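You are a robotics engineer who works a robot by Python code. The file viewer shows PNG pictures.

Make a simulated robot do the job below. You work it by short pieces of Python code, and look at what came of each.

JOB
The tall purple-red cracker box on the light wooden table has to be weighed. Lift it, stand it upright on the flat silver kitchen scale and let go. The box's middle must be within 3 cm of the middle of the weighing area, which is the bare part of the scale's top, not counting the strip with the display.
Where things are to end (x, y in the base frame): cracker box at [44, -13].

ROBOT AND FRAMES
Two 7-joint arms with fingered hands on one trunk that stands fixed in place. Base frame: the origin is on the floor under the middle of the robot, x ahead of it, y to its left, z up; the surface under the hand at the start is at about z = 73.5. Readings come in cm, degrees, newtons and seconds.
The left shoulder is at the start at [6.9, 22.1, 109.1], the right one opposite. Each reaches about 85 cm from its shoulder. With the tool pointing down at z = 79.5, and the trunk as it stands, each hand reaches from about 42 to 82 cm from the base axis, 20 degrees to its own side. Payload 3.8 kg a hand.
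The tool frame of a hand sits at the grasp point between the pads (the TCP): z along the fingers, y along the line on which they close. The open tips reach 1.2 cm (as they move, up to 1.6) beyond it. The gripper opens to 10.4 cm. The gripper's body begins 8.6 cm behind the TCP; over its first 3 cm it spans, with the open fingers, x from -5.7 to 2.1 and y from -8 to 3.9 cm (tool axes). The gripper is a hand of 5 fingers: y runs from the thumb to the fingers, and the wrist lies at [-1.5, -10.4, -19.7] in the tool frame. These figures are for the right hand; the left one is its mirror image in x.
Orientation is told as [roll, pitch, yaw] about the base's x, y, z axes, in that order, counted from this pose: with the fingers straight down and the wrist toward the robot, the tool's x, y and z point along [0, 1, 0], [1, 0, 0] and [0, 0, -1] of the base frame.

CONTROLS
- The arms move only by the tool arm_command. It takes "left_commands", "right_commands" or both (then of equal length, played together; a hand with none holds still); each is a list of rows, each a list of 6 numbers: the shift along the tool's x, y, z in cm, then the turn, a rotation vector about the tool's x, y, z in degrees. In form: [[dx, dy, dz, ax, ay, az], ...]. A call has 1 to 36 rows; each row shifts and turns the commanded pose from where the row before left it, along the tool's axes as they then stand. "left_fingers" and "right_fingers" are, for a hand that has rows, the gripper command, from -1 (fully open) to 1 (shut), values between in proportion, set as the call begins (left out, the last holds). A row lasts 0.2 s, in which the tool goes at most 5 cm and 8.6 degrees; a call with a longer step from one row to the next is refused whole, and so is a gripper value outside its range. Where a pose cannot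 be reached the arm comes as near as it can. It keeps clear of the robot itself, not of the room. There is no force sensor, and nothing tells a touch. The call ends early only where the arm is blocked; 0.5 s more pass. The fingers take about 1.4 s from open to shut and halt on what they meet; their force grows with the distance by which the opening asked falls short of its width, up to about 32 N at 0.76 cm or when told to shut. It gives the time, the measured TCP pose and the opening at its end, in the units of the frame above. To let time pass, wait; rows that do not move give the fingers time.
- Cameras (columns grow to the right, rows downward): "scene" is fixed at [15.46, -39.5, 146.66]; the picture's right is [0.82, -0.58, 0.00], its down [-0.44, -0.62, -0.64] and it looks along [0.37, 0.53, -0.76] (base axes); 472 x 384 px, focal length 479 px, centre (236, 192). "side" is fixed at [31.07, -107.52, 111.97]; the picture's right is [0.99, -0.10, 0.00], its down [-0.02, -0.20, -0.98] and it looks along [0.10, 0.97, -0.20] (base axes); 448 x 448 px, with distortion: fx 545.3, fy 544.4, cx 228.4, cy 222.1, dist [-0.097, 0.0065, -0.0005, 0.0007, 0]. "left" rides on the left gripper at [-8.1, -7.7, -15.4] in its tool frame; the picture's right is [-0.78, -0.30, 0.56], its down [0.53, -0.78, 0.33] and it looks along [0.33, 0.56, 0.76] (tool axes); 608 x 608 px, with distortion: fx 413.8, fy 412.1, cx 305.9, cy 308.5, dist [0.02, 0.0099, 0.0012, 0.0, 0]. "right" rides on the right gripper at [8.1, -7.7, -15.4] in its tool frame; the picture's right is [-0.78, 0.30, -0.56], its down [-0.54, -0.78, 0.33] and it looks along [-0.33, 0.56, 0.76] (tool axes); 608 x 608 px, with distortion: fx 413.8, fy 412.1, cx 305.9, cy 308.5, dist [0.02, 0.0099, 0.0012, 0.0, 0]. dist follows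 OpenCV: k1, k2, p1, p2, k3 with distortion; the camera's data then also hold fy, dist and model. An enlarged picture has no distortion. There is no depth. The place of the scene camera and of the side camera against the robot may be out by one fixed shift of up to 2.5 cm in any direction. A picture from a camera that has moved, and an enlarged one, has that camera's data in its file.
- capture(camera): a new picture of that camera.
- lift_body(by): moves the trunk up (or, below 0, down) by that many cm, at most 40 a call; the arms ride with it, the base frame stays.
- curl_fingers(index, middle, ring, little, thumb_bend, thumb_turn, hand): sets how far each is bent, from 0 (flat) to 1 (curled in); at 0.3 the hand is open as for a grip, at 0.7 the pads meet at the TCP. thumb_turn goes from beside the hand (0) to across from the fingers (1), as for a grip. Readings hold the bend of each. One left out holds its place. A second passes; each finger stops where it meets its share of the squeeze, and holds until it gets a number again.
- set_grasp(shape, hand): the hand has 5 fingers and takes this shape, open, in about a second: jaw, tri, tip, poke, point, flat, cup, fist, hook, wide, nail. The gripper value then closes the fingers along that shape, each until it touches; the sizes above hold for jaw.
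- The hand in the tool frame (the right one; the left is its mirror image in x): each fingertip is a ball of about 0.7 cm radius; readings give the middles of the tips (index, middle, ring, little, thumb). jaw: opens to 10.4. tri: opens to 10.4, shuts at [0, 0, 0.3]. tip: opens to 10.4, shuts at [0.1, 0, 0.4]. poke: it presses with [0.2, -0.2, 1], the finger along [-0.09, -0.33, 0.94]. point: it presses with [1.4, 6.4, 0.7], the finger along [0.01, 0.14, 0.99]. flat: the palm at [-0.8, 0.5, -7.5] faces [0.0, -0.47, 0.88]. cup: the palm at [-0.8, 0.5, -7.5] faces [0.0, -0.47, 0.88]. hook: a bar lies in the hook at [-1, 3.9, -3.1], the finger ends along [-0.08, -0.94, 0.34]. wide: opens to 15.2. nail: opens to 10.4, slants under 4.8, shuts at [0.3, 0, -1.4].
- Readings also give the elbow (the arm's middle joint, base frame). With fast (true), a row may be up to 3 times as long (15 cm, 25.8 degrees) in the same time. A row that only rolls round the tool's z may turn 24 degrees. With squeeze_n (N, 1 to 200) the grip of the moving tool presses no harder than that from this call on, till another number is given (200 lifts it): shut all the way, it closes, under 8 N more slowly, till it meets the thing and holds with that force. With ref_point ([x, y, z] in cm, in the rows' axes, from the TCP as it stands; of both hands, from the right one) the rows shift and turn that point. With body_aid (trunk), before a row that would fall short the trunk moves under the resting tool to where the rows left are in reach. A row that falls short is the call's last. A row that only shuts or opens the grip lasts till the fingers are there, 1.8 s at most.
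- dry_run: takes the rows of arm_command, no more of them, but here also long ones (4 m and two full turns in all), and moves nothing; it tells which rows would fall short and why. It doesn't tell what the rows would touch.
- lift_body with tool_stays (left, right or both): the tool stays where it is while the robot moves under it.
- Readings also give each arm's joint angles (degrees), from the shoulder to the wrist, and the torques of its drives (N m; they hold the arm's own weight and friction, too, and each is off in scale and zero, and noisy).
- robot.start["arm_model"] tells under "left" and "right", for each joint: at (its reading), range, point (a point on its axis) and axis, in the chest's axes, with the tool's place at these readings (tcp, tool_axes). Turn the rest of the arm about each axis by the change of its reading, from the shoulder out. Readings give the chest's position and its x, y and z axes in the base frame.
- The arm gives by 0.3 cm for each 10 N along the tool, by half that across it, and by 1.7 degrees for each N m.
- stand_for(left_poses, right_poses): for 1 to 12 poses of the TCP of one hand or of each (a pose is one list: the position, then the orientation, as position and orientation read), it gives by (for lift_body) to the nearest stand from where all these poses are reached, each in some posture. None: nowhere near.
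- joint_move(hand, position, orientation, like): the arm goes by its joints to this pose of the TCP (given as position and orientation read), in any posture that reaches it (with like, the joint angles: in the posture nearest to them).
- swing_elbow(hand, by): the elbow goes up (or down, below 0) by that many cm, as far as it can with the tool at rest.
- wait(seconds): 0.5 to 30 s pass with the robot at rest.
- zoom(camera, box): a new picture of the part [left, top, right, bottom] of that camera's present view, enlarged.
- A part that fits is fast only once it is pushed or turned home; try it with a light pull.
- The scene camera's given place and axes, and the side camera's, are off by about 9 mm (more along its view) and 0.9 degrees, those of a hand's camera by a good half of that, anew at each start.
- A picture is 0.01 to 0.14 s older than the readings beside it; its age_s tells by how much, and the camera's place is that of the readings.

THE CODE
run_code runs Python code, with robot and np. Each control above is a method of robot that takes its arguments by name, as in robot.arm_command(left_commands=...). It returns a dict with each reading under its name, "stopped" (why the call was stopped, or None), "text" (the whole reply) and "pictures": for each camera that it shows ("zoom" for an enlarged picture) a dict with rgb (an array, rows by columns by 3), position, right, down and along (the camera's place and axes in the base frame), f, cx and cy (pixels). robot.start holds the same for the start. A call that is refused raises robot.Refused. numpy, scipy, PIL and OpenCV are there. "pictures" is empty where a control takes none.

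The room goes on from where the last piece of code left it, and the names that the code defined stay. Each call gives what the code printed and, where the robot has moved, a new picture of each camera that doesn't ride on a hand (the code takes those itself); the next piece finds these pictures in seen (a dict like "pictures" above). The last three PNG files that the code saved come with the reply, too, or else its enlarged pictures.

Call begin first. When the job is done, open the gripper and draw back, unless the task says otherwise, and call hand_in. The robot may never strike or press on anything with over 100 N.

Request:
begin()

```text
The code runs in /workdir/runs/start0.
time: 0.0
left_position: [45.64, 14.89, 107.36]
left_orientation: [0.0, 0.0, 0.0]
left_finger_gap: 10.38
left_shape: jaw
left_bend: [0.3, 0.3, 0.3, 0.3, 0.3, 0.97]
left_fingertips: [[-0.54, 5.76, 0.3], [1.21, 5.93, 0.43], [2.92, 6.02, 0.03], [4.31, 5.68, -1.99], [0.0, -5.87, 0.14]]
left_joint angles: [88.7, 44.4, -40.7, 125.0, 65.8, -115.2, 59.8]
left_joint torques: [12.11, -0.18, 7.67, -1.05, -0.56, 0.5, -0.08]
left_elbow: [28.91, 41.19, 106.55]
right_position: [52.81, -24.74, 98.58]
right_orientation: [0.1, 0.0, -0.1]
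right_finger_gap: 10.37
right_shape: jaw
right_bend: [0.3, 0.3, 0.3, 0.3, 0.3, 0.97]
right_fingertips: [[0.64, 5.78, 0.31], [-1.1, 5.87, 0.34], [-2.8, 5.88, 0.0], [-4.26, 5.66, -1.82], [-0.03, -5.83, 0.22]]
right_joint angles: [57.5, 46.0, -18.9, 118.7, 48.3, -104.7, 34.1]
right_joint torques: [13.24, 5.81, 5.63, 1.53, -0.25, 0.54, -0.18]
right_elbow: [23.62, -42.45, 96.58]
trunk travel left (down, up): [-17.5, 28.1]
chest position: [2.85, 0.01, 109.93]
chest axes: [[0.9785, 0.0, -0.2062], [0.0, 1.0, 0.0], [0.2062, 0.0, 0.9785]]
at 0 s; pictures: scene, side
```

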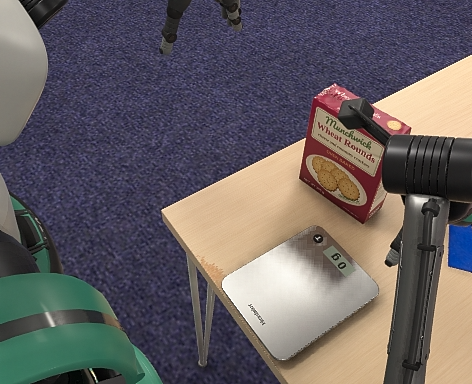

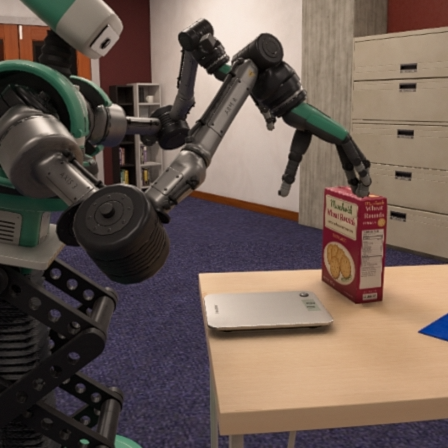

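```python
import numpy as np, cv2
from PIL import Image
print(robot.start.keys())
for k,v in robot.start['pictures'].items():
    print(k,{a:b for a,b in v.items() if a!='rgb'})
print(robot.start['arm_model'])
P={}
for c in ['left','right']:
    r=robot.capture(camera=c); P[c]=r['pictures'][c]
    print(c,{a:b for a,b in P[c].items() if a!='rgb'})
    Image.fromarray(P[c]['rgb']).save(c+'.png')
```

```text
dict_keys(['stopped', 'text', 'time', 'left_position', 'left_orientation', 'left_finger_gap', 'left_shape', 'left_bend', 'left_fingertips', 'left_joint angles', 'left_joint torques', 'left_elbow', 'right_position', 'right_orientation', 'right_finger_gap', 'right_shape', 'right_bend', 'right_fingertips', 'right_joint angles', 'right_joint torques', 'right_elbow', 'trunk travel left (down, up)', 'chest position', 'chest axes', 'pictures', 'arm_model'])
scene {'position': array([ 15.46, -39.5 , 146.66]), 'right': array([ 0.8168, -0.577 ,  0.    ]), 'down': array([-0.441 , -0.6243, -0.6448]), 'along': array([ 0.372 ,  0.5266, -0.7644]), 'f': 479.4, 'cx': 236.0, 'cy': 192.0, 'age_s': 0.029}
right {'position': array([ 45.07, -16.66, 113.94]), 'right': array([ 0.2947, -0.776 ,  0.5576]), 'down': array([-0.7781, -0.5336, -0.3315]), 'along': array([ 0.5548, -0.3362, -0.7611]), 'f': 413.8, 'cx': 305.9, 'cy': 308.5, 'fy': 412.1, 'dist': array([0.02  , 0.0099, 0.0012, 0.    , 0.    ]), 'model': 'radial', 'age_s': 0.028}
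left {'position': array([ 38.03,   6.9 , 122.66]), 'right': array([-0.2978, -0.7742, -0.5586]), 'down': array([-0.7761,  0.537 , -0.3305]), 'along': array([ 0.5559,  0.3351, -0.7607]), 'f': 413.8, 'cx': 305.9, 'cy': 308.5, 'fy': 412.1, 'dist': array([0.02  , 0.0099, 0.0012, 0.    , 0.    ]), 'model': 'radial', 'age_s': 0.028}
side {'position': array([  31.07, -107.52,  111.97]), 'right': array([ 0.9949, -0.1006,  0.    ]), 'down': array([-0.0204, -0.202 , -0.9792]), 'along': array([ 0.0985,  0.9742, -0.2031]), 'f': 545.3, 'cx': 228.4, 'cy': 222.1, 'fy': 544.4, 'dist': array([-0.097 ,  0.0065, -0.0005,  0.0007,  0.    ]), 'model': 'radial', 'age_s': 0.047}
{'left': {'at': [88.72, 44.44, -40.68, 124.95, 65.76, -115.17, 59.85], 'range': [[-66.0, 170.0], [-23.0, 147.0], [-147.0, 147.0], [2.0, 144.0], [-164.0, 164.0], [-115.0, 115.0], [-172.0, 172.0]], 'point': [[3.96, 15.21, 0.02], [3.96, 22.11, 0.02], [10.22, 28.25, -0.12], [26.21, 41.18, 1.77], [28.52, 33.87, 9.53], [28.04, 16.42, 23.41], [32.19, 16.42, 19.79]], 'axis': [[0.0, -1.0, 0.0], [0.0221, 0.0, 0.9998], [-0.7139, -0.7001, 0.0158], [0.5164, -0.5415, -0.6634], [0.0213, 0.7826, -0.6222], [-0.5685, -0.5024, -0.6514], [-0.7534, -0.0001, 0.6576]], 'slides': [False, False, False, False, False, False, False], 'tcp': [42.33, 14.92, 6.26], 'tool_axes': [[-0.0002, 1.0, -0.0001], [0.9786, 0.0002, 0.2059], [0.2059, 0.0, -0.9786]]}, 'right': {'at': [57.53, 46.03, -18.88, 118.73, 48.26, -104.66, 34.12], 'range': [[-66.0, 170.0], [-23.0, 147.0], [-147.0, 147.0], [2.0, 144.0], [-164.0, 164.0], [-115.0, 115.0], [-172.0, 172.0]], 'point': [[3.96, -15.21, 0.02], [3.96, -22.11, 0.02], [9.1, -28.41, -3.24], [23.16, -42.46, -8.87], [29.2, -38.31, -0.8], [36.69, -26.2, 16.37], [40.84, -26.2, 12.75]], 'axis': [[0.0, -1.0, 0.0], [-0.5366, 0.0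, -0.8439], [0.5859, -0.7197, -0.3725], [-0.401, -0.6569, 0.6385], [0.3359, 0.543, 0.7696], [0.369, -0.8276, 0.4229], [0.7534, -0.0001, -0.6576]], 'slides': [False, False, False, False, False, False, False], 'tcp': [50.98, -24.7, -0.78], 'tool_axes': [[-0.0002, 1.0, -0.0003], [0.9786, 0.0002, 0.2059], [0.2059, -0.0002, -0.9786]]}}
left {'position': array([ 38.03,   6.9 , 122.66]), 'right': array([-0.2978, -0.7742, -0.5586]), 'down': array([-0.7761,  0.537 , -0.3305]), 'along': array([ 0.5559,  0.3351, -0.7607]), 'f': 413.8, 'cx': 305.9, 'cy': 308.5, 'fy': 412.1, 'dist': array([0.02  , 0.0099, 0.0012, 0.    , 0.    ]), 'model': 'radial', 'age_s': 0.028}
right {'position': array([ 45.07, -16.66, 113.94]), 'right': array([ 0.2947, -0.776 ,  0.5576]), 'down': array([-0.7781, -0.5336, -0.3315]), 'along': array([ 0.5548, -0.3362, -0.7611]), 'f': 413.8, 'cx': 305.9, 'cy': 308.5, 'fy': 412.1, 'dist': array([0.02  , 0.0099, 0.0012, 0.    , 0.    ]), 'model': 'radial', 'age_s': 0.028}
at 0 s; pictures: left.png, right.png
```

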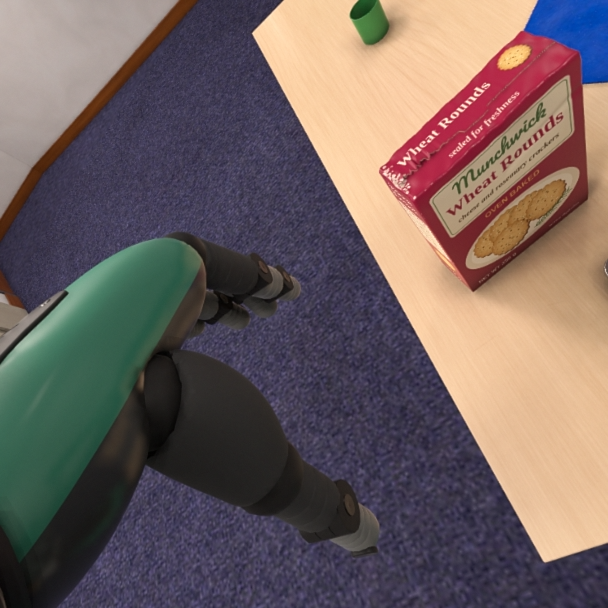

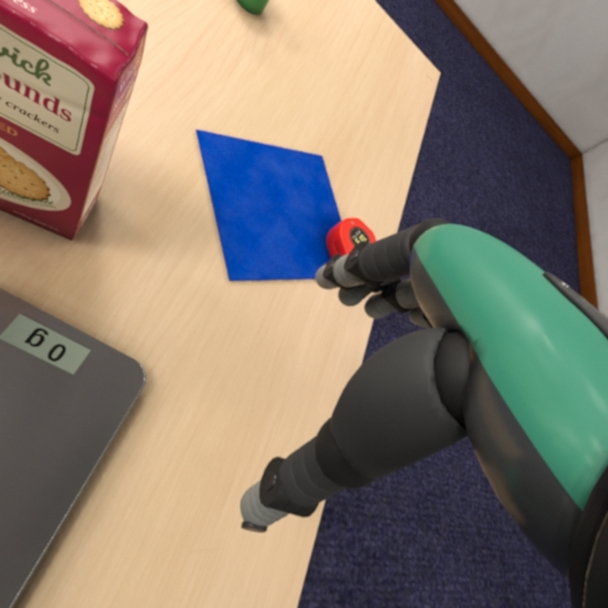

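```python
Z={}
Z['scene_box']=robot.zoom(camera='scene',box=[280,70,440,230])['pictures']['zoom']
Z['scene_scale']=robot.zoom(camera='scene',box=[210,200,390,380])['pictures']['zoom']
Z['side']=robot.zoom(camera='side',box=[190,160,400,370])['pictures']['zoom']
for k,v in Z.items():
    print(k,v['rgb'].shape,{a:b for a,b in v.items() if a!='rgb'})
    Image.fromarray(v['rgb']).save(k+'.png')
```

```text
scene_box (384, 472, 3) {'position': array([ 15.46, -39.5 , 146.66]), 'right': array([ 0.8168, -0.577 ,  0.    ]), 'down': array([-0.441 , -0.6243, -0.6448]), 'along': array([ 0.372 ,  0.5266, -0.7644]), 'f': 1150.6, 'cx': -61.6, 'cy': 292.8, 'age_s': 0.029}
scene_scale (384, 472, 3) {'position': array([ 15.46, -39.5 , 146.66]), 'right': array([ 0.8168, -0.577 ,  0.    ]), 'down': array([-0.441 , -0.6243, -0.6448]), 'along': array([ 0.372 ,  0.5266, -0.7644]), 'f': 1022.8, 'cx': 99.5, 'cy': -17.1, 'age_s': 0.029}
side (448, 448, 3) {'position': array([  31.07, -107.52,  111.97]), 'right': array([ 0.9949, -0.1006,  0.    ]), 'down': array([-0.0204, -0.202 , -0.9792]), 'along': array([ 0.0985,  0.9742, -0.2031]), 'f': 1143.8, 'cx': 81.6, 'cy': 131.7, 'age_s': 0.047}
at 0 s; pictures: scene_box.png, scene_scale.png, side.png
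```

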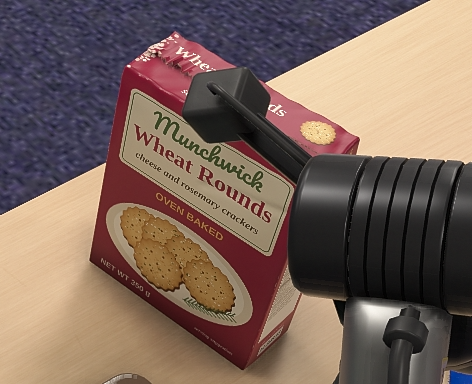

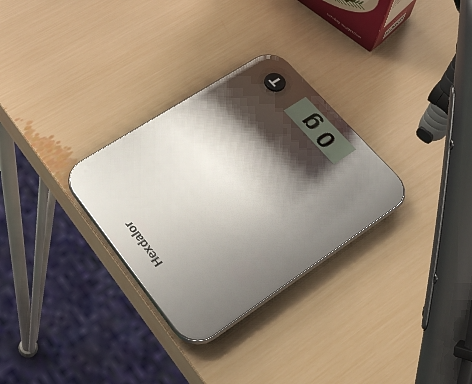

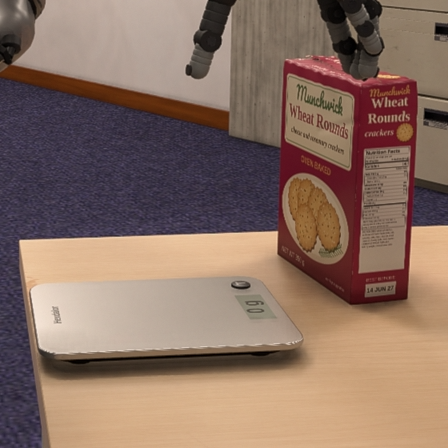

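```python
def ray(p,uv):
    fx=p['f']; fy=p.get('fy',fx)
    if 'dist' in p:
        K=np.array([[fx,0,p['cx']],[0,fy,p['cy']],[0,0,1.]])
        x,y=cv2.undistortPoints(np.array([[uv]],float),K,np.array(p['dist'],float))[0,0]
    else: x,y=(uv[0]-p['cx'])/fx,(uv[1]-p['cy'])/fy
    d=x*np.array(p['right'])+y*np.array(p['down'])+np.array(p['along'])
    return np.array(p['position'],float),d/np.linalg.norm(d)
def onz(p,uv,z):
    o,d=ray(p,uv); return o+d*(z-o[2])/d[2]
def tri(obs):
    A=np.zeros((3,3));b=np.zeros(3);R=[ray(p,uv) for p,uv in obs]
    for o,d in R:
        M=np.eye(3)-np.outer(d,d);A+=M;b+=M@o
    X=np.linalg.solve(A,b)
    return X.round(2),[round(float(np.linalg.norm(np.cross(X-o,d))),2) for o,d in R]
def proj(p,X):
    X=np.atleast_2d(X)-p['position']
    c=np.stack([X@p['right'],X@p['down'],X@p['along']],1)
    fx=p['f']; fy=p.get('fy',fx)
    K=np.array([[fx,0,p['cx']],[0,fy,p['cy']],[0,0,1.]])
    return cv2.projectPoints(c,np.zeros(3),np.zeros(3),K,np.array(p.get('dist',np.zeros(5)),float))[0][:,0]
L,Rr,SB,SS,SD=P['left'],P['right'],Z['scene_box'],Z['scene_scale'],Z['side']
F={'bfl':[(SB,(90,260)),(L,(473,291)),(SD,(278,253))],
'bfr':[(SB,(243,370)),(L,(588,198)),(Rr,(73,239)),(SD,(350,304))],
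'tfl':[(SB,(125,67)),(L,(413,203)),(SD,(284,60))],
'tfr':[(L,(579,52)),(Rr,(118,80)),(SD,(362,82))],
'tbr':[(L,(523,31)),(Rr,(148,24)),(SD,(416,80)),(SB,(360,138))],
'tbl':[(L,(380,170)),(SB,(175,32))],
'tare':[(SS,(275,82)),(SD,(240,284))],
'disp':[(SS,(319,130)),(SD,(255,306)),(Rr,(45,344))],
'tablecorner':[(robot.start['pictures']['scene'],(162,210)),(L,(545,561)),(SD,(19,240))]}
for k,o in F.items():
    print(k,tri(o))
    for p,uv in o: print('    ',onz(p,uv,73.5 if k[0]=='b' or k=='tablecorner' else (76 if k in('tare','disp') else 94)).round(1))
for uv in [(270,52),(62,178),(198,350),(411,197)]: print(onz(SS,uv,76).round(1))
for uv in [(31,284),(40,355),(305,342),(258,276)]: print(onz(SD,uv,76).round(1))
```

```text
bfl (array([62.91,  6.49, 74.05]), [0.6, 1.35, 0.88])
     [63.7  6.4 73.5]
     [61.8  6.9 73.5]
     [64.6  9.7 73.5]
bfr (array([65.56, -9.15, 73.81]), [0.5, 1.34, 0.15, 0.96])
     [66.1 -9.4 73.5]
     [64.3 -8.5 73.5]
     [65.8 -9.2 73.5]
     [67.2 -6.6 73.5]
tfl (array([63.01,  6.29, 94.57]), [0.81, 1.48, 0.89])
     [64.3  6.4 94. ]
     [61.7  6.8 94. ]
     [66.  15.4 94. ]
tfr (array([65.38, -9.14, 94.39]), [1.27, 0.33, 1.43])
     [64.1 -8.5 94. ]
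     [65.5 -9.3 94. ]
     [69.5 -0.3 94. ]
tbr (array([71.13, -8.32, 94.4 ]), [1.33, 0.34, 1.17, 0.71])
     [69.7 -7.6 94. ]
     [71.1 -8.1 94. ]
     [75.2  0.4 94. ]
     [72.2 -8.5 94. ]
tbl (array([69.57,  7.56, 93.03]), [0.97, 0.97])
     [67.2  7.5 94. ]
     [70.   7.3 94. ]
tare (array([55.67, -8.25, 76.38]), [0.27, 0.27])
     [55.6 -8.1 76. ]
     [56.3 -6.8 76. ]
disp (array([ 55.55, -13.46,  76.06]), [0.3, 0.51, 0.4])
     [ 55.3 -13.7  76. ]
     [ 56.2 -12.8  76. ]
     [ 55.2 -13.2  76. ]
tablecorner (array([35.99, 14.94, 74.38]), [0.51, 0.96, 0.46])
     [36.7 15.4 73.5]
     [35.  15.3 73.5]
     [36.5 17.4 73.5]
[57.3 -5.5 76. ]
[36.  -5.4 76. ]
[ 36.2 -22.   76. ]
[ 57.  -22.2  76. ]
[36.7 -4.9 76. ]
[ 36.4 -21.9  76. ]
[ 58.2 -21.4  76. ]
[58.5 -4.8 76. ]
at 0 s; pictures: none, as the robot has not moved
```

```python
from scipy.spatial.transform import Rotation as Rot
R0=np.array([[0,1,0],[1,0,0],[0,0,-1.]]).T
def Rof(rpy): return Rot.from_euler('xyz',rpy,degrees=True).as_matrix()@R0
S=dict(robot.start)
def upd(r):
    global S
    S.update({k:v for k,v in r.items() if k!='pictures'}); return r
def rows_to(p0,o0,p1,o1,step=3.0,astep=6.0):
    p0=np.array(p0,float);p1=np.array(p1,float);A=Rof(o0);B=Rof(o1)
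    rv=Rot.from_matrix(A.T@B).as_rotvec()
    n=int(max(1,np.ceil(np.linalg.norm(p1-p0)/step),np.ceil(np.degrees(np.linalg.norm(rv))/astep)))
    rows=[];Rc=A
    for i in range(n):
        rows.append([float(x) for x in list(Rc.T@((p1-p0)/n))+list(np.degrees(rv)/n)])
        Rc=Rc@Rot.from_rotvec(rv/n).as_matrix()
    return rows
def path(h,wps,**k):
    p,o=S[h+'_position'],S[h+'_orientation'];rows=[]
    for p1,o1 in wps:
        rows+=rows_to(p,o,p1,o1,**k);p,o=p1,o1
    return rows
def show(h='right'):
    print({k:S[k] for k in ['time','stopped',h+'_position',h+'_orientation',h+'_finger_gap',h+'_joint angles',h+'_elbow',h+'_joint torques']})
def go(h,wps,step=3.0,astep=6.0,**kw):
    r=upd(robot.arm_command(**{h+'_commands':path(h,wps,step=step,astep=astep)},**kw)); show(h); return r
def cap(c,name=None):
    p=robot.capture(camera=c)['pictures'][c]; Image.fromarray(p['rgb']).save((name or c)+'.png'); return p
o=[0,0,9.5]
wps=[([52.8,-24.7,105],[0,0,0]),([67,-1,105],o),([67,-1,90.5],o),([67,-1,98],o),([44,-13,98],o),([44,-13,93],o)]
print(robot.dry_run(right_commands=path('right',wps,step=5))['text'])
```

```text
every row is in reach
right fingertips at the last pose, as now bent (base frame): [[49.5, -11.4, 92.8], [49.9, -13.1, 92.7], [50.2, -14.8, 93.1], [50.2, -16.3, 95.0], [38.1, -14.0, 92.9]]
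at 0 s; pictures: scene, side
```

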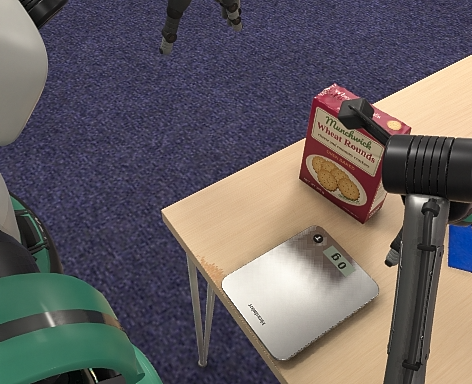

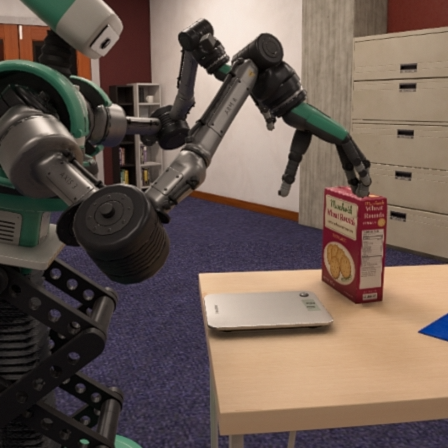

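```python
go('right',[([52.8,-24.7,104],[0,0,0])])
go('right',[([50,-8,104],o)])
R1=cap('right','r1')
go('right',[([66.8,-0.8,103],o)])
R2=cap('right','r2')
```

```text
{'time': 0.9, 'stopped': None, 'right_position': [52.61, -24.73, 104.1], 'right_orientation': [0.0, 0.1, -0.1], 'right_finger_gap': 10.37, 'right_joint angles': [72.8, 51.2, -27.8, 115.0, 58.3, -105.5, 38.0], 'right_elbow': [25.26, -44.32, 101.62], 'right_joint torques': [12.98, 5.09, 5.99, 0.13, -0.24, 0.62, -0.16]}
{'time': 2.7, 'stopped': None, 'right_position': [50.14, -7.89, 103.93], 'right_orientation': [-0.1, -0.2, 9.7], 'right_finger_gap': 10.37, 'right_joint angles': [90.8, 36.8, -52.2, 116.6, 60.7, -103.5, 54.7], 'right_elbow': [31.31, -37.77, 106.06], 'right_joint torques': [14.47, 2.31, 6.83, -0.36, -0.39, 0.47, -0.29]}
{'time': 4.9, 'stopped': None, 'right_position': [66.8, -0.76, 102.91], 'right_orientation': [-0.2, 0.4, 9.2], 'right_finger_gap': 10.4, 'right_joint angles': [99.2, 11.9, -60.6, 67.6, 51.7, -87.0, 37.5], 'right_elbow': [35.98, -25.6, 109.41], 'right_joint torques': [18.8, 1.84, 5.96, 1.79, -0.36, 0.59, -0.12]}
at 5 s; pictures: scene, side, r1.png, r2.png
```

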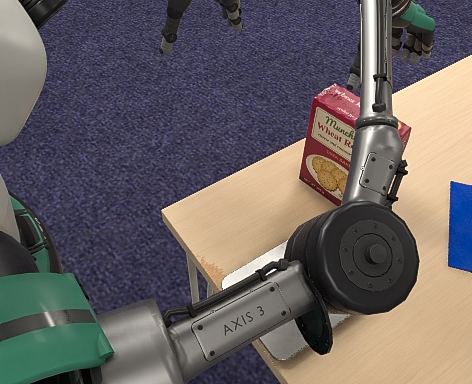

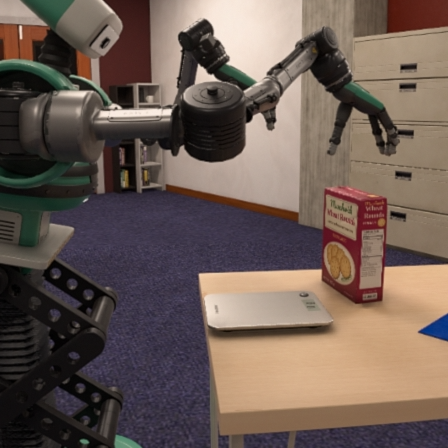

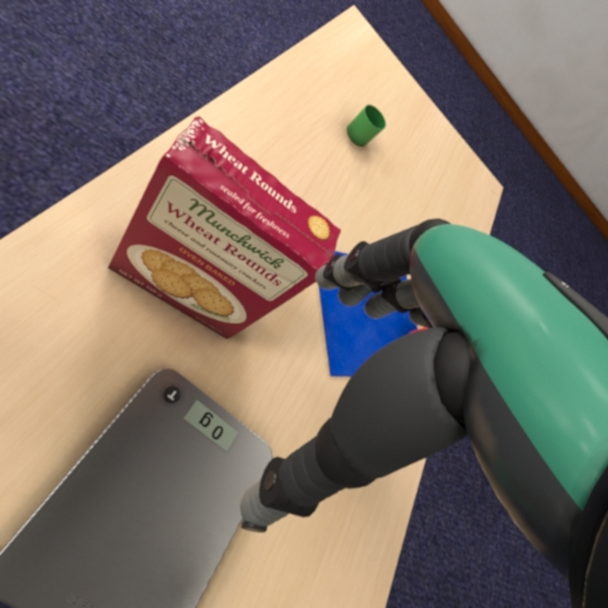

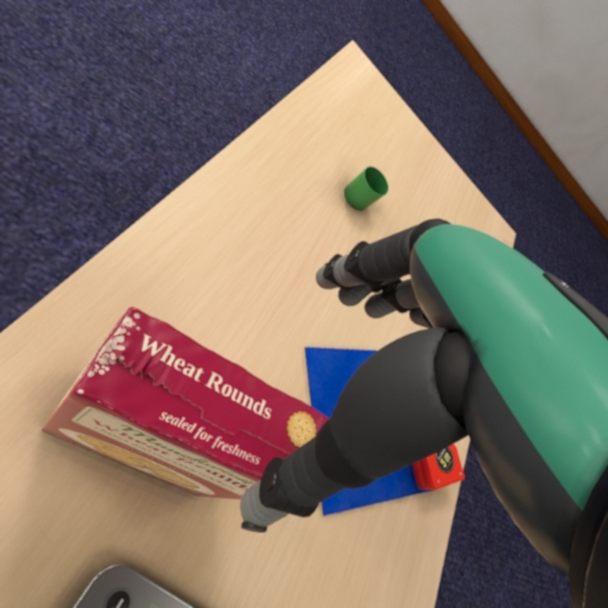

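```python
F={'bfl':[(R1,(109,266)),(R2,(43,430))],
'bfr':[(R1,(228,338)),(Rr,(73,239))],
'tfl':[(R1,(165,156)),(R2,(73,393))],
'tbl':[(R1,(199,117)),(R2,(133,307))],
'tbr':[(R1,(341,231)),(Rr,(148,24))],
'cracker':[(R1,(318,227)),(R2,(301,429)),(Rr,(102,11))],
'tare':[(R1,(172,395)),(R2,(119,602))],
'disp':[(R1,(211,425)),(Rr,(45,344))],
'cup':[(R1,(374,118)),(R2,(376,181))],
'cloth':[(R1,(331,376)),(R2,(323,515)),(Rr,(229,281))]}
for k,o_ in F.items(): print(k,tri(o_))
for uv in [(165,156),(199,117),(341,231),(318,274)]: print(onz(R1,uv,94.3).round(1))
for uv in [(73,393),(133,307),(325,415),(260,480)]: print(onz(R2,uv,94.3).round(1))
for uv in [(162,365),(0,555),(275,450),(197,606)]: print(onz(R1,uv,76).round(1))
```

```text
bfl (array([62.82,  6.5 , 74.08]), [0.02, 0.02])
bfr (array([66.22, -9.07, 72.61]), [0.01, 0.01])
tfl (array([62.7 ,  6.36, 94.15]), [0.06, 0.06])
tbl (array([68.28,  7.27, 94.1 ]), [0.06, 0.06])
tbr (array([71.23, -8.07, 93.87]), [0.06, 0.06])
cracker (array([69.13, -6.09, 93.96]), [0.08, 0.13, 0.14])
tare (array([55.6 , -7.59, 74.68]), [0.0, 0.0])
disp (array([ 55.68, -13.07,  74.37]), [0.01, 0.01])
cup (array([118.33,  -5.18,  79.06]), [0.01, 0.01])
cloth (array([ 71.81, -24.17,  73.07]), [0.1, 0.15, 0.09])
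[62.6  6.3 94.3]
[68.1  7.2 94.3]
[70.6 -7.9 94.3]
[64.6 -8.3 94.3]
[62.6  6.4 94.3]
[68.2  7.3 94.3]
[70.8 -7.1 94.3]
[64.6 -4.9 94.3]
[57.  -4.6 76. ]
[38.2 -4.6 76. ]
[ 57.3 -20.6  76. ]
[ 41.7 -20.9  76. ]
at 5 s; pictures: none, as the robot has not moved
```

```python
o=[0,0,10]
go('right',[([66.8,-0.6,96.5],o)],step=2)
R3=cap('right','r3')
go('right',[([66.8,-0.6,90.6],o)],step=1.2)
R4=cap('right','r4')
z=robot.zoom(camera='side',box=[280,120,430,320])['pictures']['zoom'];Image.fromarray(z['rgb']).save('z.png')
L1=cap('left','l1')
```

```text
{'time': 6.2, 'stopped': None, 'right_position': [66.74, -0.46, 96.52], 'right_orientation': [0.2, 0.0, 10.3], 'right_finger_gap': 10.4, 'right_joint angles': [91.8, 14.5, -62.2, 72.7, 48.3, -82.1, 39.4], 'right_elbow': [35.74, -27.03, 105.84], 'right_joint torques': [19.38, 1.44, 6.99, 1.5, -0.35, 0.52, -0.21]}
{'time': 7.8, 'stopped': None, 'right_position': [66.82, -0.76, 90.5], 'right_orientation': [-0.2, -0.3, 9.9], 'right_finger_gap': 10.39, 'right_joint angles': [87.2, 16.3, -65.9, 74.5, 45.4, -76.9, 42.3], 'right_elbow': [35.08, -27.48, 102.83], 'right_joint torques': [18.9, 1.08, 7.48, 2.19, -0.35, 0.45, -0.16]}
at 8 s; pictures: scene, side, r4.png, z.png, l1.png
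```

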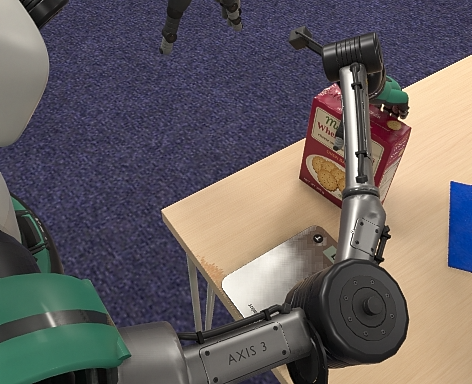

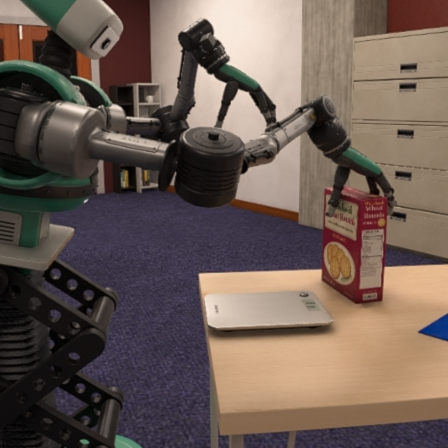

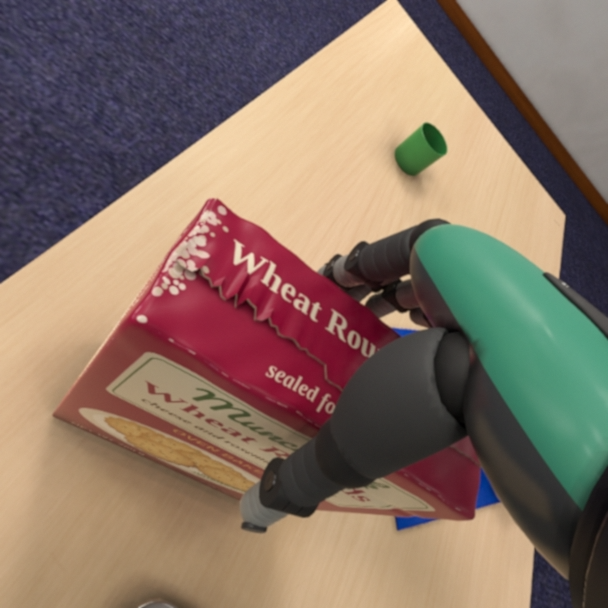

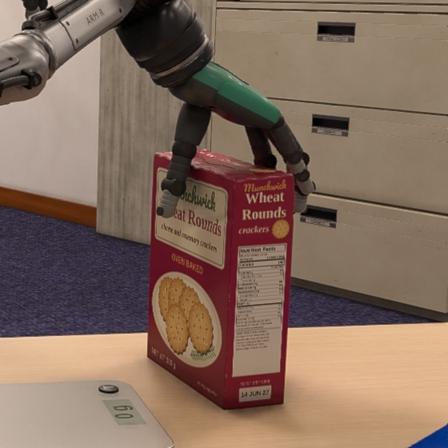

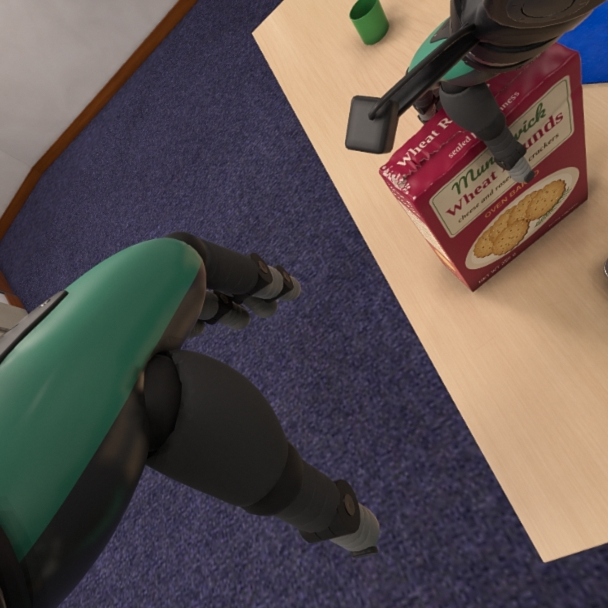

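```python
r=upd(robot.arm_command(right_commands=[[0]*6]*8,right_fingers=1,squeeze_n=14)); print(r['text'])
R5=cap('right','r5')
z=robot.zoom(camera='side',box=[280,120,430,320])['pictures']['zoom'];Image.fromarray(z['rgb']).save('z.png')
L1=cap('left','l1')
```

```text
time: 11.3
left_position: [45.77, 14.92, 107.26]
left_orientation: [0.0, 0.1, 0.0]
left_finger_gap: 10.38
left_shape: jaw
left_bend: [0.3, 0.3, 0.3, 0.3, 0.3, 0.97]
left_fingertips: [[-0.54, 5.76, 0.3], [1.21, 5.93, 0.43], [2.92, 6.02, 0.03], [4.31, 5.68, -1.99], [0.0, -5.87, 0.14]]
left_joint angles: [88.9, 44.3, -40.6, 124.9, 65.8, -115.3, 59.9]
left_joint torques: [12.35, -0.67, 7.72, -1.19, -0.47, 0.54, -0.07]
left_elbow: [29.1, 41.16, 105.94]
right_position: [66.83, -0.76, 90.51]
right_orientation: [-0.2, -0.2, 10.0]
right_finger_gap: 5.19
right_shape: jaw
right_bend: [0.54, 0.54, 0.54, 0.56, 0.47, 0.99]
right_fingertips: [[0.58, 2.77, 0.41], [-1.11, 2.77, 0.37], [-2.82, 2.83, 0.07], [-4.21, 2.78, -1.24], [-0.03, -4.1, 0.22]]
right_joint angles: [87.2, 16.3, -65.8, 74.5, 45.5, -76.8, 42.1]
right_joint torques: [19.14, 1.07, 7.2, 2.11, -0.32, 0.42, -0.1]
right_elbow: [35.08, -27.48, 102.83]
right joints allow a turn about the tool's z of: [70.0, -70.0]
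trunk travel left (down, up): [-17.5, 28.1]
chest position: [3.13, -0.01, 109.7]
chest axes: [[0.9783, 0.0, -0.2073], [0.0, 1.0, 0.0], [0.2073, 0.0, 0.9783]]
at 11 s; pictures: scene, side, r5.png, z.png, l1.png
```

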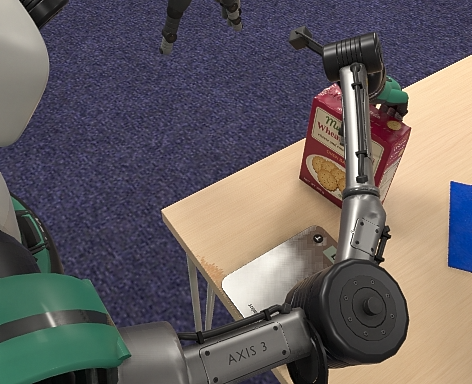

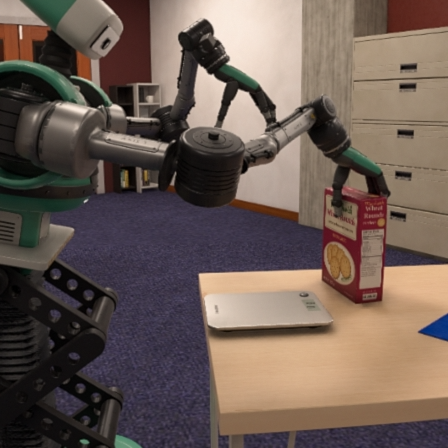

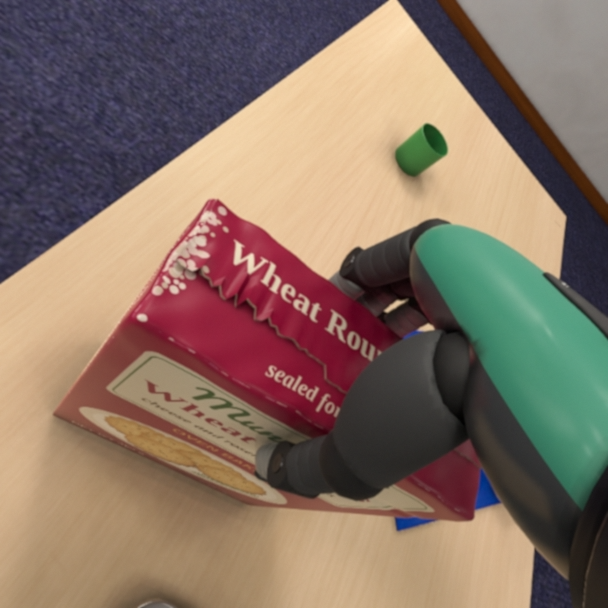

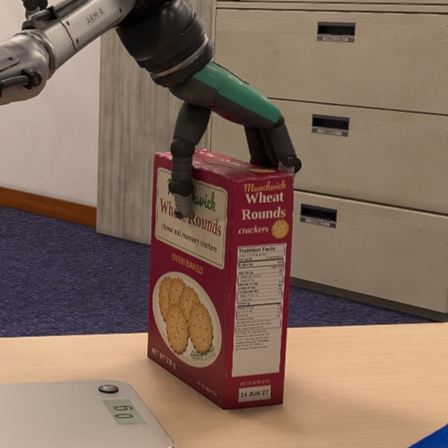

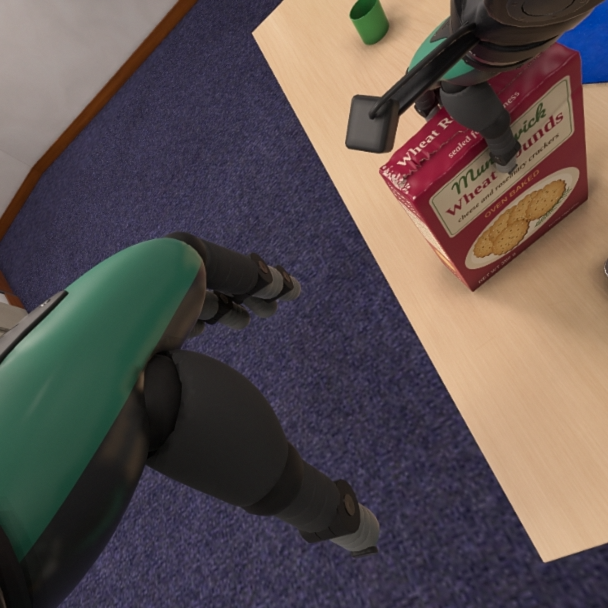

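```python
grasp_p=np.array(S['right_position']);grasp_o=list(S['right_orientation'])
go('right',[(grasp_p+[0,0,2],grasp_o)],step=0.5)
print(S['right_fingertips'])
R6=cap('right','r6')
z=robot.zoom(camera='side',box=[280,120,430,320])['pictures']['zoom'];Image.fromarray(z['rgb']).save('z.png')
```

```text
{'time': 13.1, 'stopped': None, 'right_position': [66.95, -0.75, 92.66], 'right_orientation': [-0.2, -0.3, 9.9], 'right_finger_gap': 5.16, 'right_joint angles': [88.9, 15.9, -64.7, 74.3, 46.3, -78.9, 41.6], 'right_elbow': [35.33, -27.63, 103.72], 'right_joint torques': [21.92, 0.43, 8.52, 1.95, -0.47, 0.81, -0.2]}
[[0.58, 2.77, 0.41], [-1.11, 2.77, 0.37], [-2.82, 2.83, 0.07], [-4.21, 2.78, -1.24], [-0.03, -4.1, 0.22]]
at 13 s; pictures: scene, side, r6.png, z.png
```

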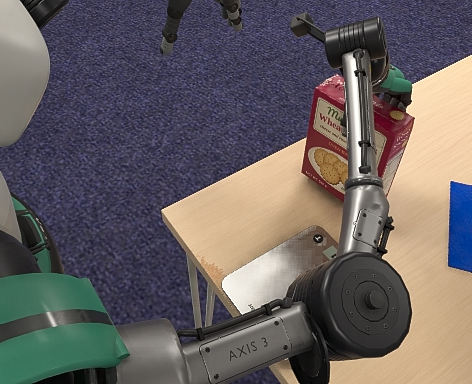

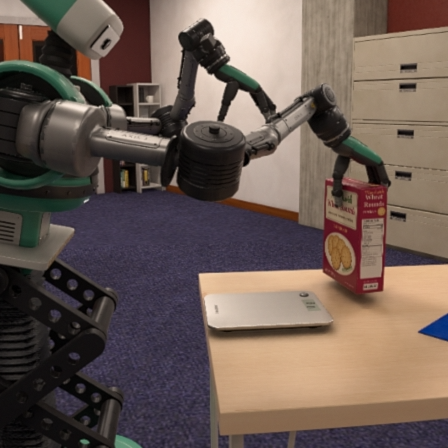

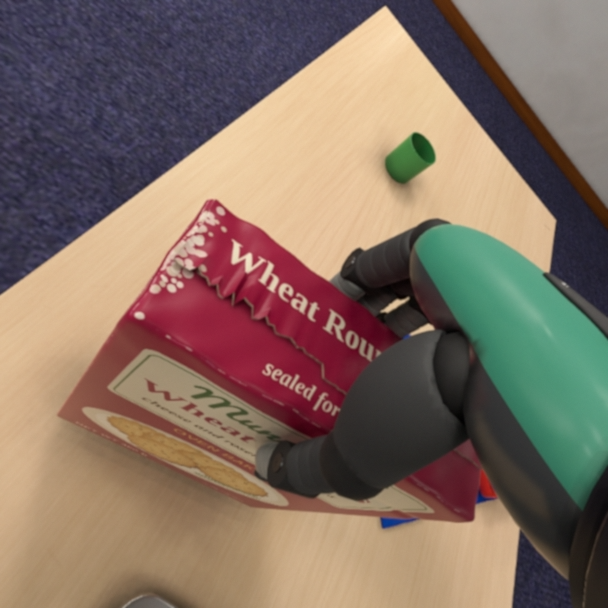

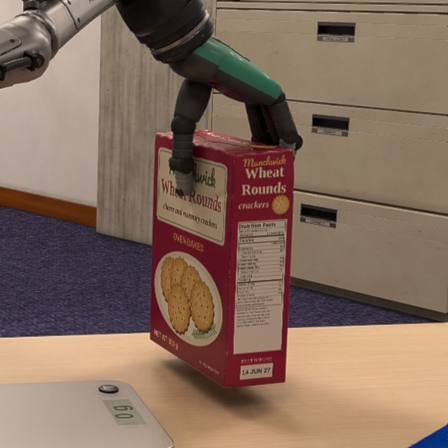

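```python
go('right',[([66.9,-0.75,97.5],grasp_o)],step=1.2)
o=[-0.2,-0.2,0]
go('right',[([44.8,-13.0,97.5],o)],step=1.3)
print(S['right_fingertips'])
R7=cap('right','r7')
ZS1=robot.zoom(camera='side',box=[170,150,370,350])['pictures']['zoom'];Image.fromarray(ZS1['rgb']).save('z.png')
L2=cap('left','l2')
```

```text
{'time': 14.6, 'stopped': None, 'right_position': [66.62, -0.67, 97.32], 'right_orientation': [-0.2, -0.2, 9.9], 'right_finger_gap': 5.16, 'right_joint angles': [93.0, 14.6, -62.0, 73.1, 48.4, -83.3, 39.8], 'right_elbow': [35.41, -27.15, 105.73], 'right_joint torques': [22.23, 0.8, 7.88, 2.54, -0.44, 0.9, -0.18]}
{'time': 19.2, 'stopped': None, 'right_position': [44.97, -13.19, 97.68], 'right_orientation': [0.1, -0.1, 0.6], 'right_finger_gap': 5.12, 'right_joint angles': [80.5, 51.6, -51.8, 134.4, 58.1, -102.8, 66.7], 'right_elbow': [26.19, -43.59, 103.7], 'right_joint torques': [14.17, 2.16, 7.91, -1.34, -0.75, 0.39, -0.2]}
[[0.5, 2.76, 0.38], [-1.11, 2.77, 0.37], [-2.82, 2.83, 0.07], [-4.2, 2.71, -1.24], [0.07, -4.1, 0.25]]
at 19 s; pictures: scene, side, r7.png, z.png, l2.png
```

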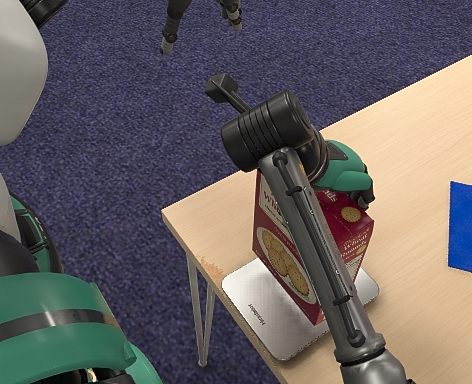

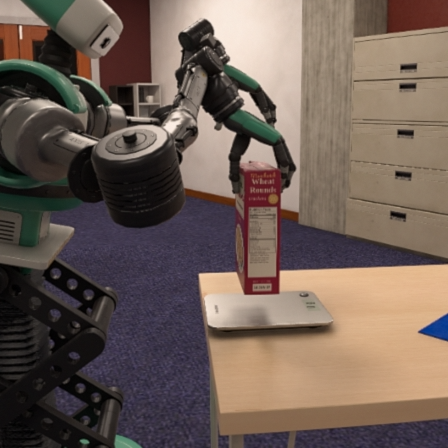

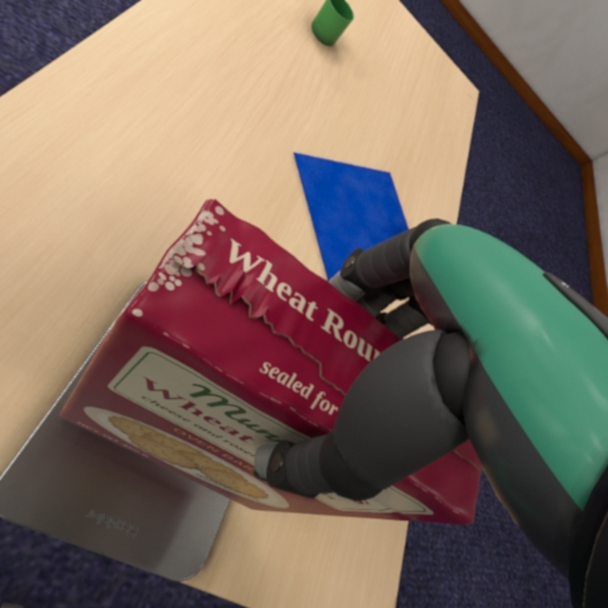

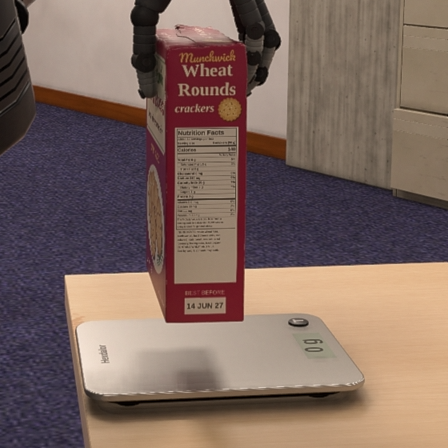

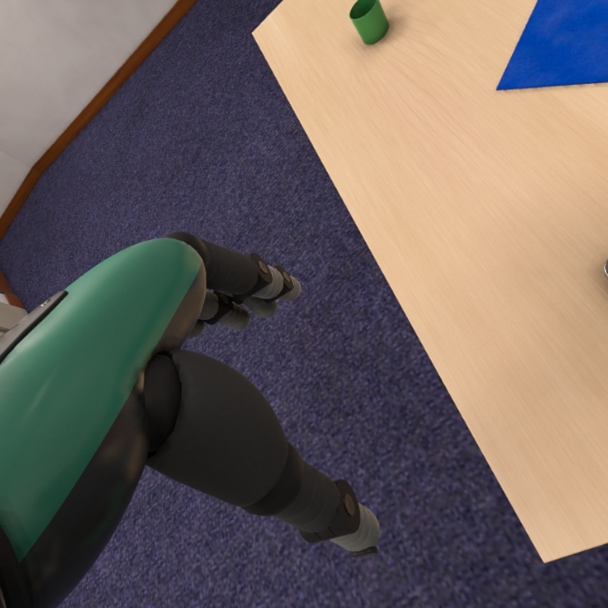

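```python
for uv in [(166,322),(244,320)]: print(onz(ZS1,uv,81.0))
o=[0,0,0]
go('right',[([44.9,-13.1,94.0],o)],step=0.8)
R8=cap('right','r8')
ZS2=robot.zoom(camera='side',box=[200,240,340,350])['pictures']['zoom'];Image.fromarray(ZS2['rgb']).save('z.png')
ZC2=robot.zoom(camera='scene',box=[210,200,390,380])['pictures']['zoom'];Image.fromarray(ZC2['rgb']).save('zc.png')
```

```text
[ 42.67077641 -19.91756506  81.        ]
[ 48.72589066 -20.06460198  81.        ]
{'time': 20.7, 'stopped': None, 'right_position': [44.96, -13.13, 94.01], 'right_orientation': [0.1, -0.2, -0.5], 'right_finger_gap': 5.08, 'right_joint angles': [75.9, 53.1, -54.8, 136.0, 52.3, -99.5, 68.5], 'right_elbow': [24.92, -43.85, 102.33], 'right_joint torques': [13.99, 2.49, 8.08, -0.12, -0.82, 0.51, -0.26]}
at 21 s; pictures: scene, side, r8.png, z.png, zc.png
```

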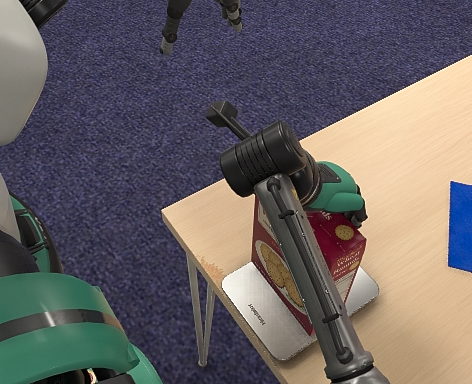

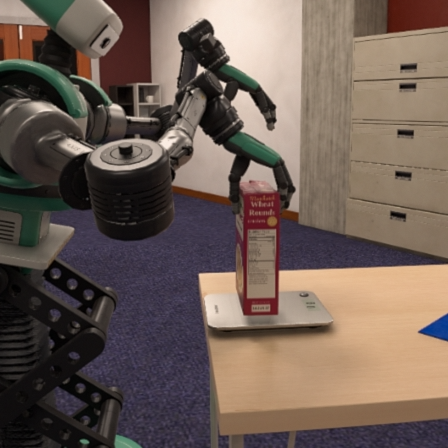

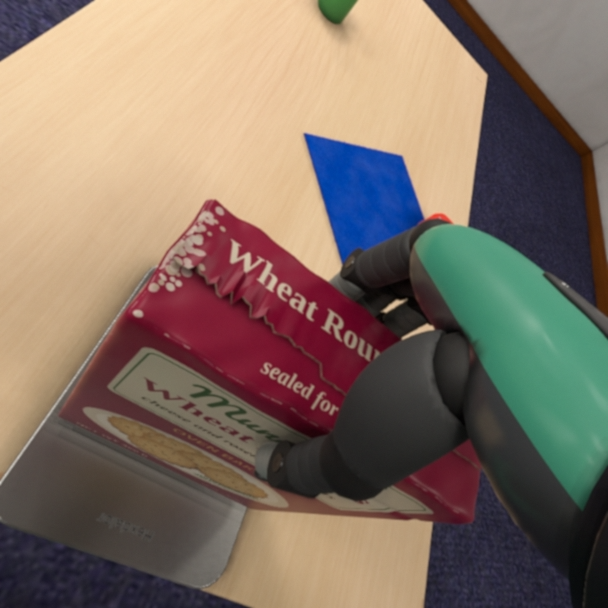

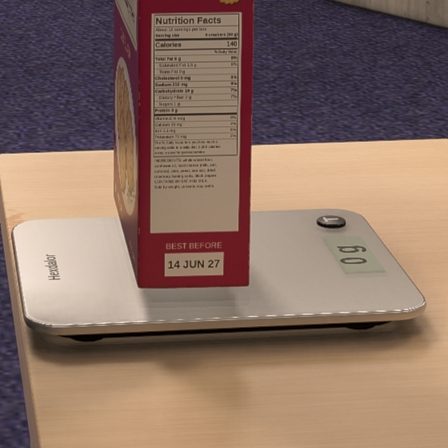

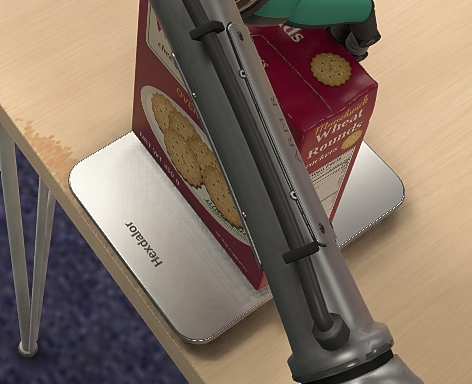

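```python
ims=[]
def look():
    z=robot.zoom(camera='side',box=[225,270,340,340])['pictures']['zoom']; return z['rgb']
go('right',[([44.7,-13.1,93.4],o)],step=0.3); ims.append(look())
go('right',[([44.7,-13.1,93.0],o)],step=0.2); ims.append(look())
Image.fromarray(np.hstack(ims)).save('z.png')
```

```text
{'time': 21.6, 'stopped': None, 'right_position': [44.63, -13.15, 93.35], 'right_orientation': [-0.3, 0.2, 0.2], 'right_finger_gap': 5.08, 'right_joint angles': [75.3, 53.4, -55.3, 136.5, 51.9, -99.2, 68.3], 'right_elbow': [25.15, -44.07, 102.1], 'right_joint torques': [12.87, 3.28, 7.7, 0.34, -0.85, 0.44, -0.14]}
{'time': 22.3, 'stopped': None, 'right_position': [44.7, -13.12, 93.03], 'right_orientation': [0.1, -0.1, 0.0], 'right_finger_gap': 5.08, 'right_joint angles': [74.7, 53.8, -55.4, 136.7, 51.1, -98.3, 68.6], 'right_elbow': [24.6, -44.07, 101.89], 'right_joint torques': [12.98, 3.21, 8.01, 0.49, -0.8, 0.46, -0.2]}
at 22 s; pictures: scene, side, z.png
```

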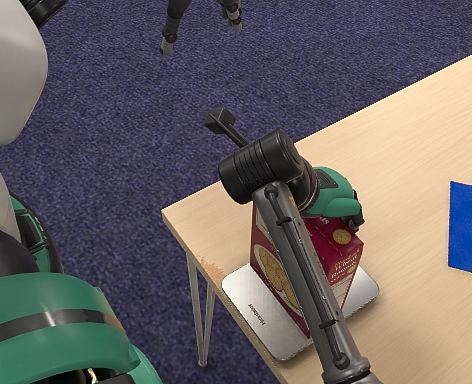

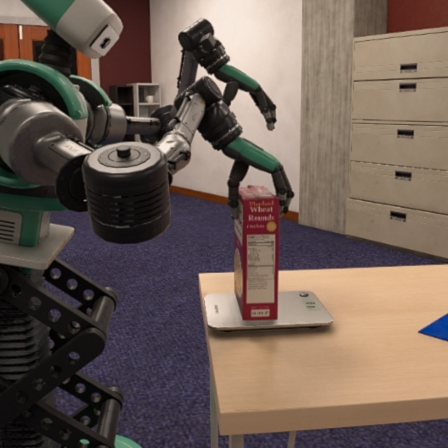

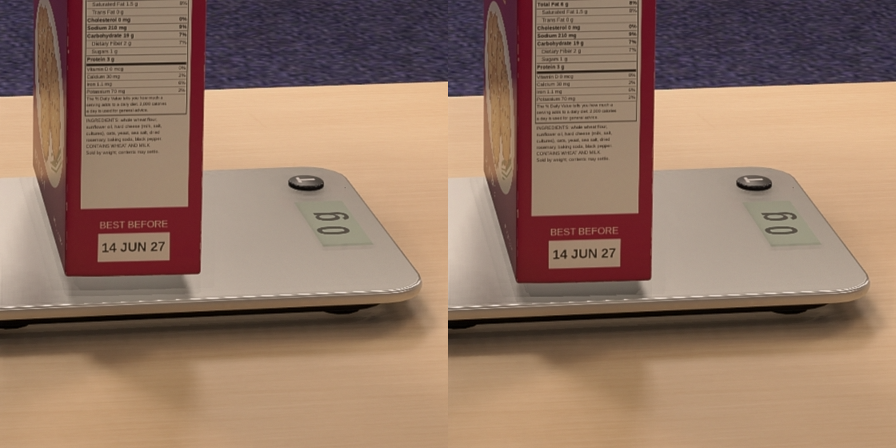

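```python
ims=[]
for d in (0.3,0.25):
    upd(robot.arm_command(right_commands=[[0,0,d/2,0,0,0]]*2+[[0]*6]));show(); ims.append(look())
Image.fromarray(np.hstack(ims)).save('z.png')
```

```text
{'time': 23.2, 'stopped': None, 'right_position': [44.74, -12.98, 92.73], 'right_orientation': [0.1, -0.1, 0.1], 'right_finger_gap': 5.08, 'right_joint angles': [74.3, 53.8, -55.7, 136.8, 50.5, -97.9, 68.7], 'right_elbow': [24.46, -44.01, 101.76], 'right_joint torques': [13.48, 3.79, 7.68, -0.01, -0.82, 0.39, -0.15]}
{'time': 23.9, 'stopped': None, 'right_position': [44.74, -13.07, 92.56], 'right_orientation': [0.1, -0.2, 0.0], 'right_finger_gap': 5.08, 'right_joint angles': [74.0, 53.9, -55.9, 136.9, 50.2, -97.8, 68.8], 'right_elbow': [24.55, -44.6, 101.37], 'right_joint torques': [12.67, 2.93, 7.22, 0.0, -0.61, 0.41, -0.16]}
at 24 s; pictures: scene, side, z.png
```

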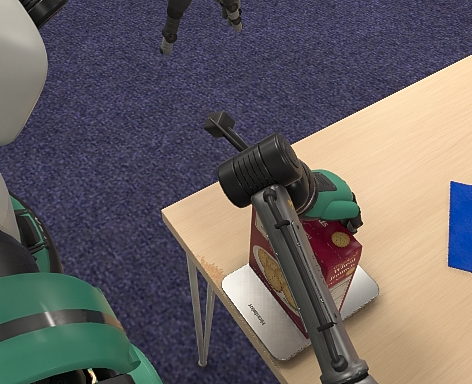

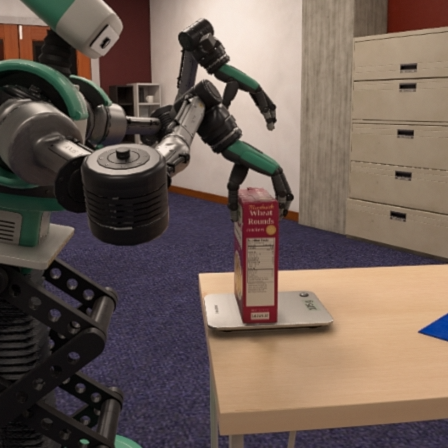

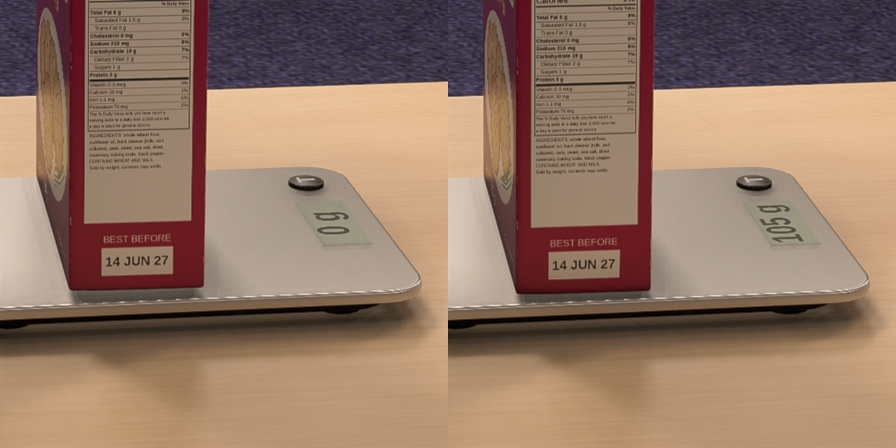

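```python
upd(robot.arm_command(right_commands=[[0,0,0.06,0,0,0]]*2+[[0]*6]*2));show()
Image.fromarray(look()).save('z.png')
```

```text
{'time': 24.8, 'stopped': None, 'right_position': [44.66, -13.09, 92.44], 'right_orientation': [0.2, -0.2, 0.1], 'right_finger_gap': 5.08, 'right_joint angles': [73.9, 54.0, -55.9, 136.9, 50.1, -97.6, 68.8], 'right_elbow': [24.47, -44.27, 101.93], 'right_joint torques': [12.12, 2.95, 6.82, 0.56, -0.56, 0.41, -0.15]}
at 25 s; pictures: scene, side, z.png
```

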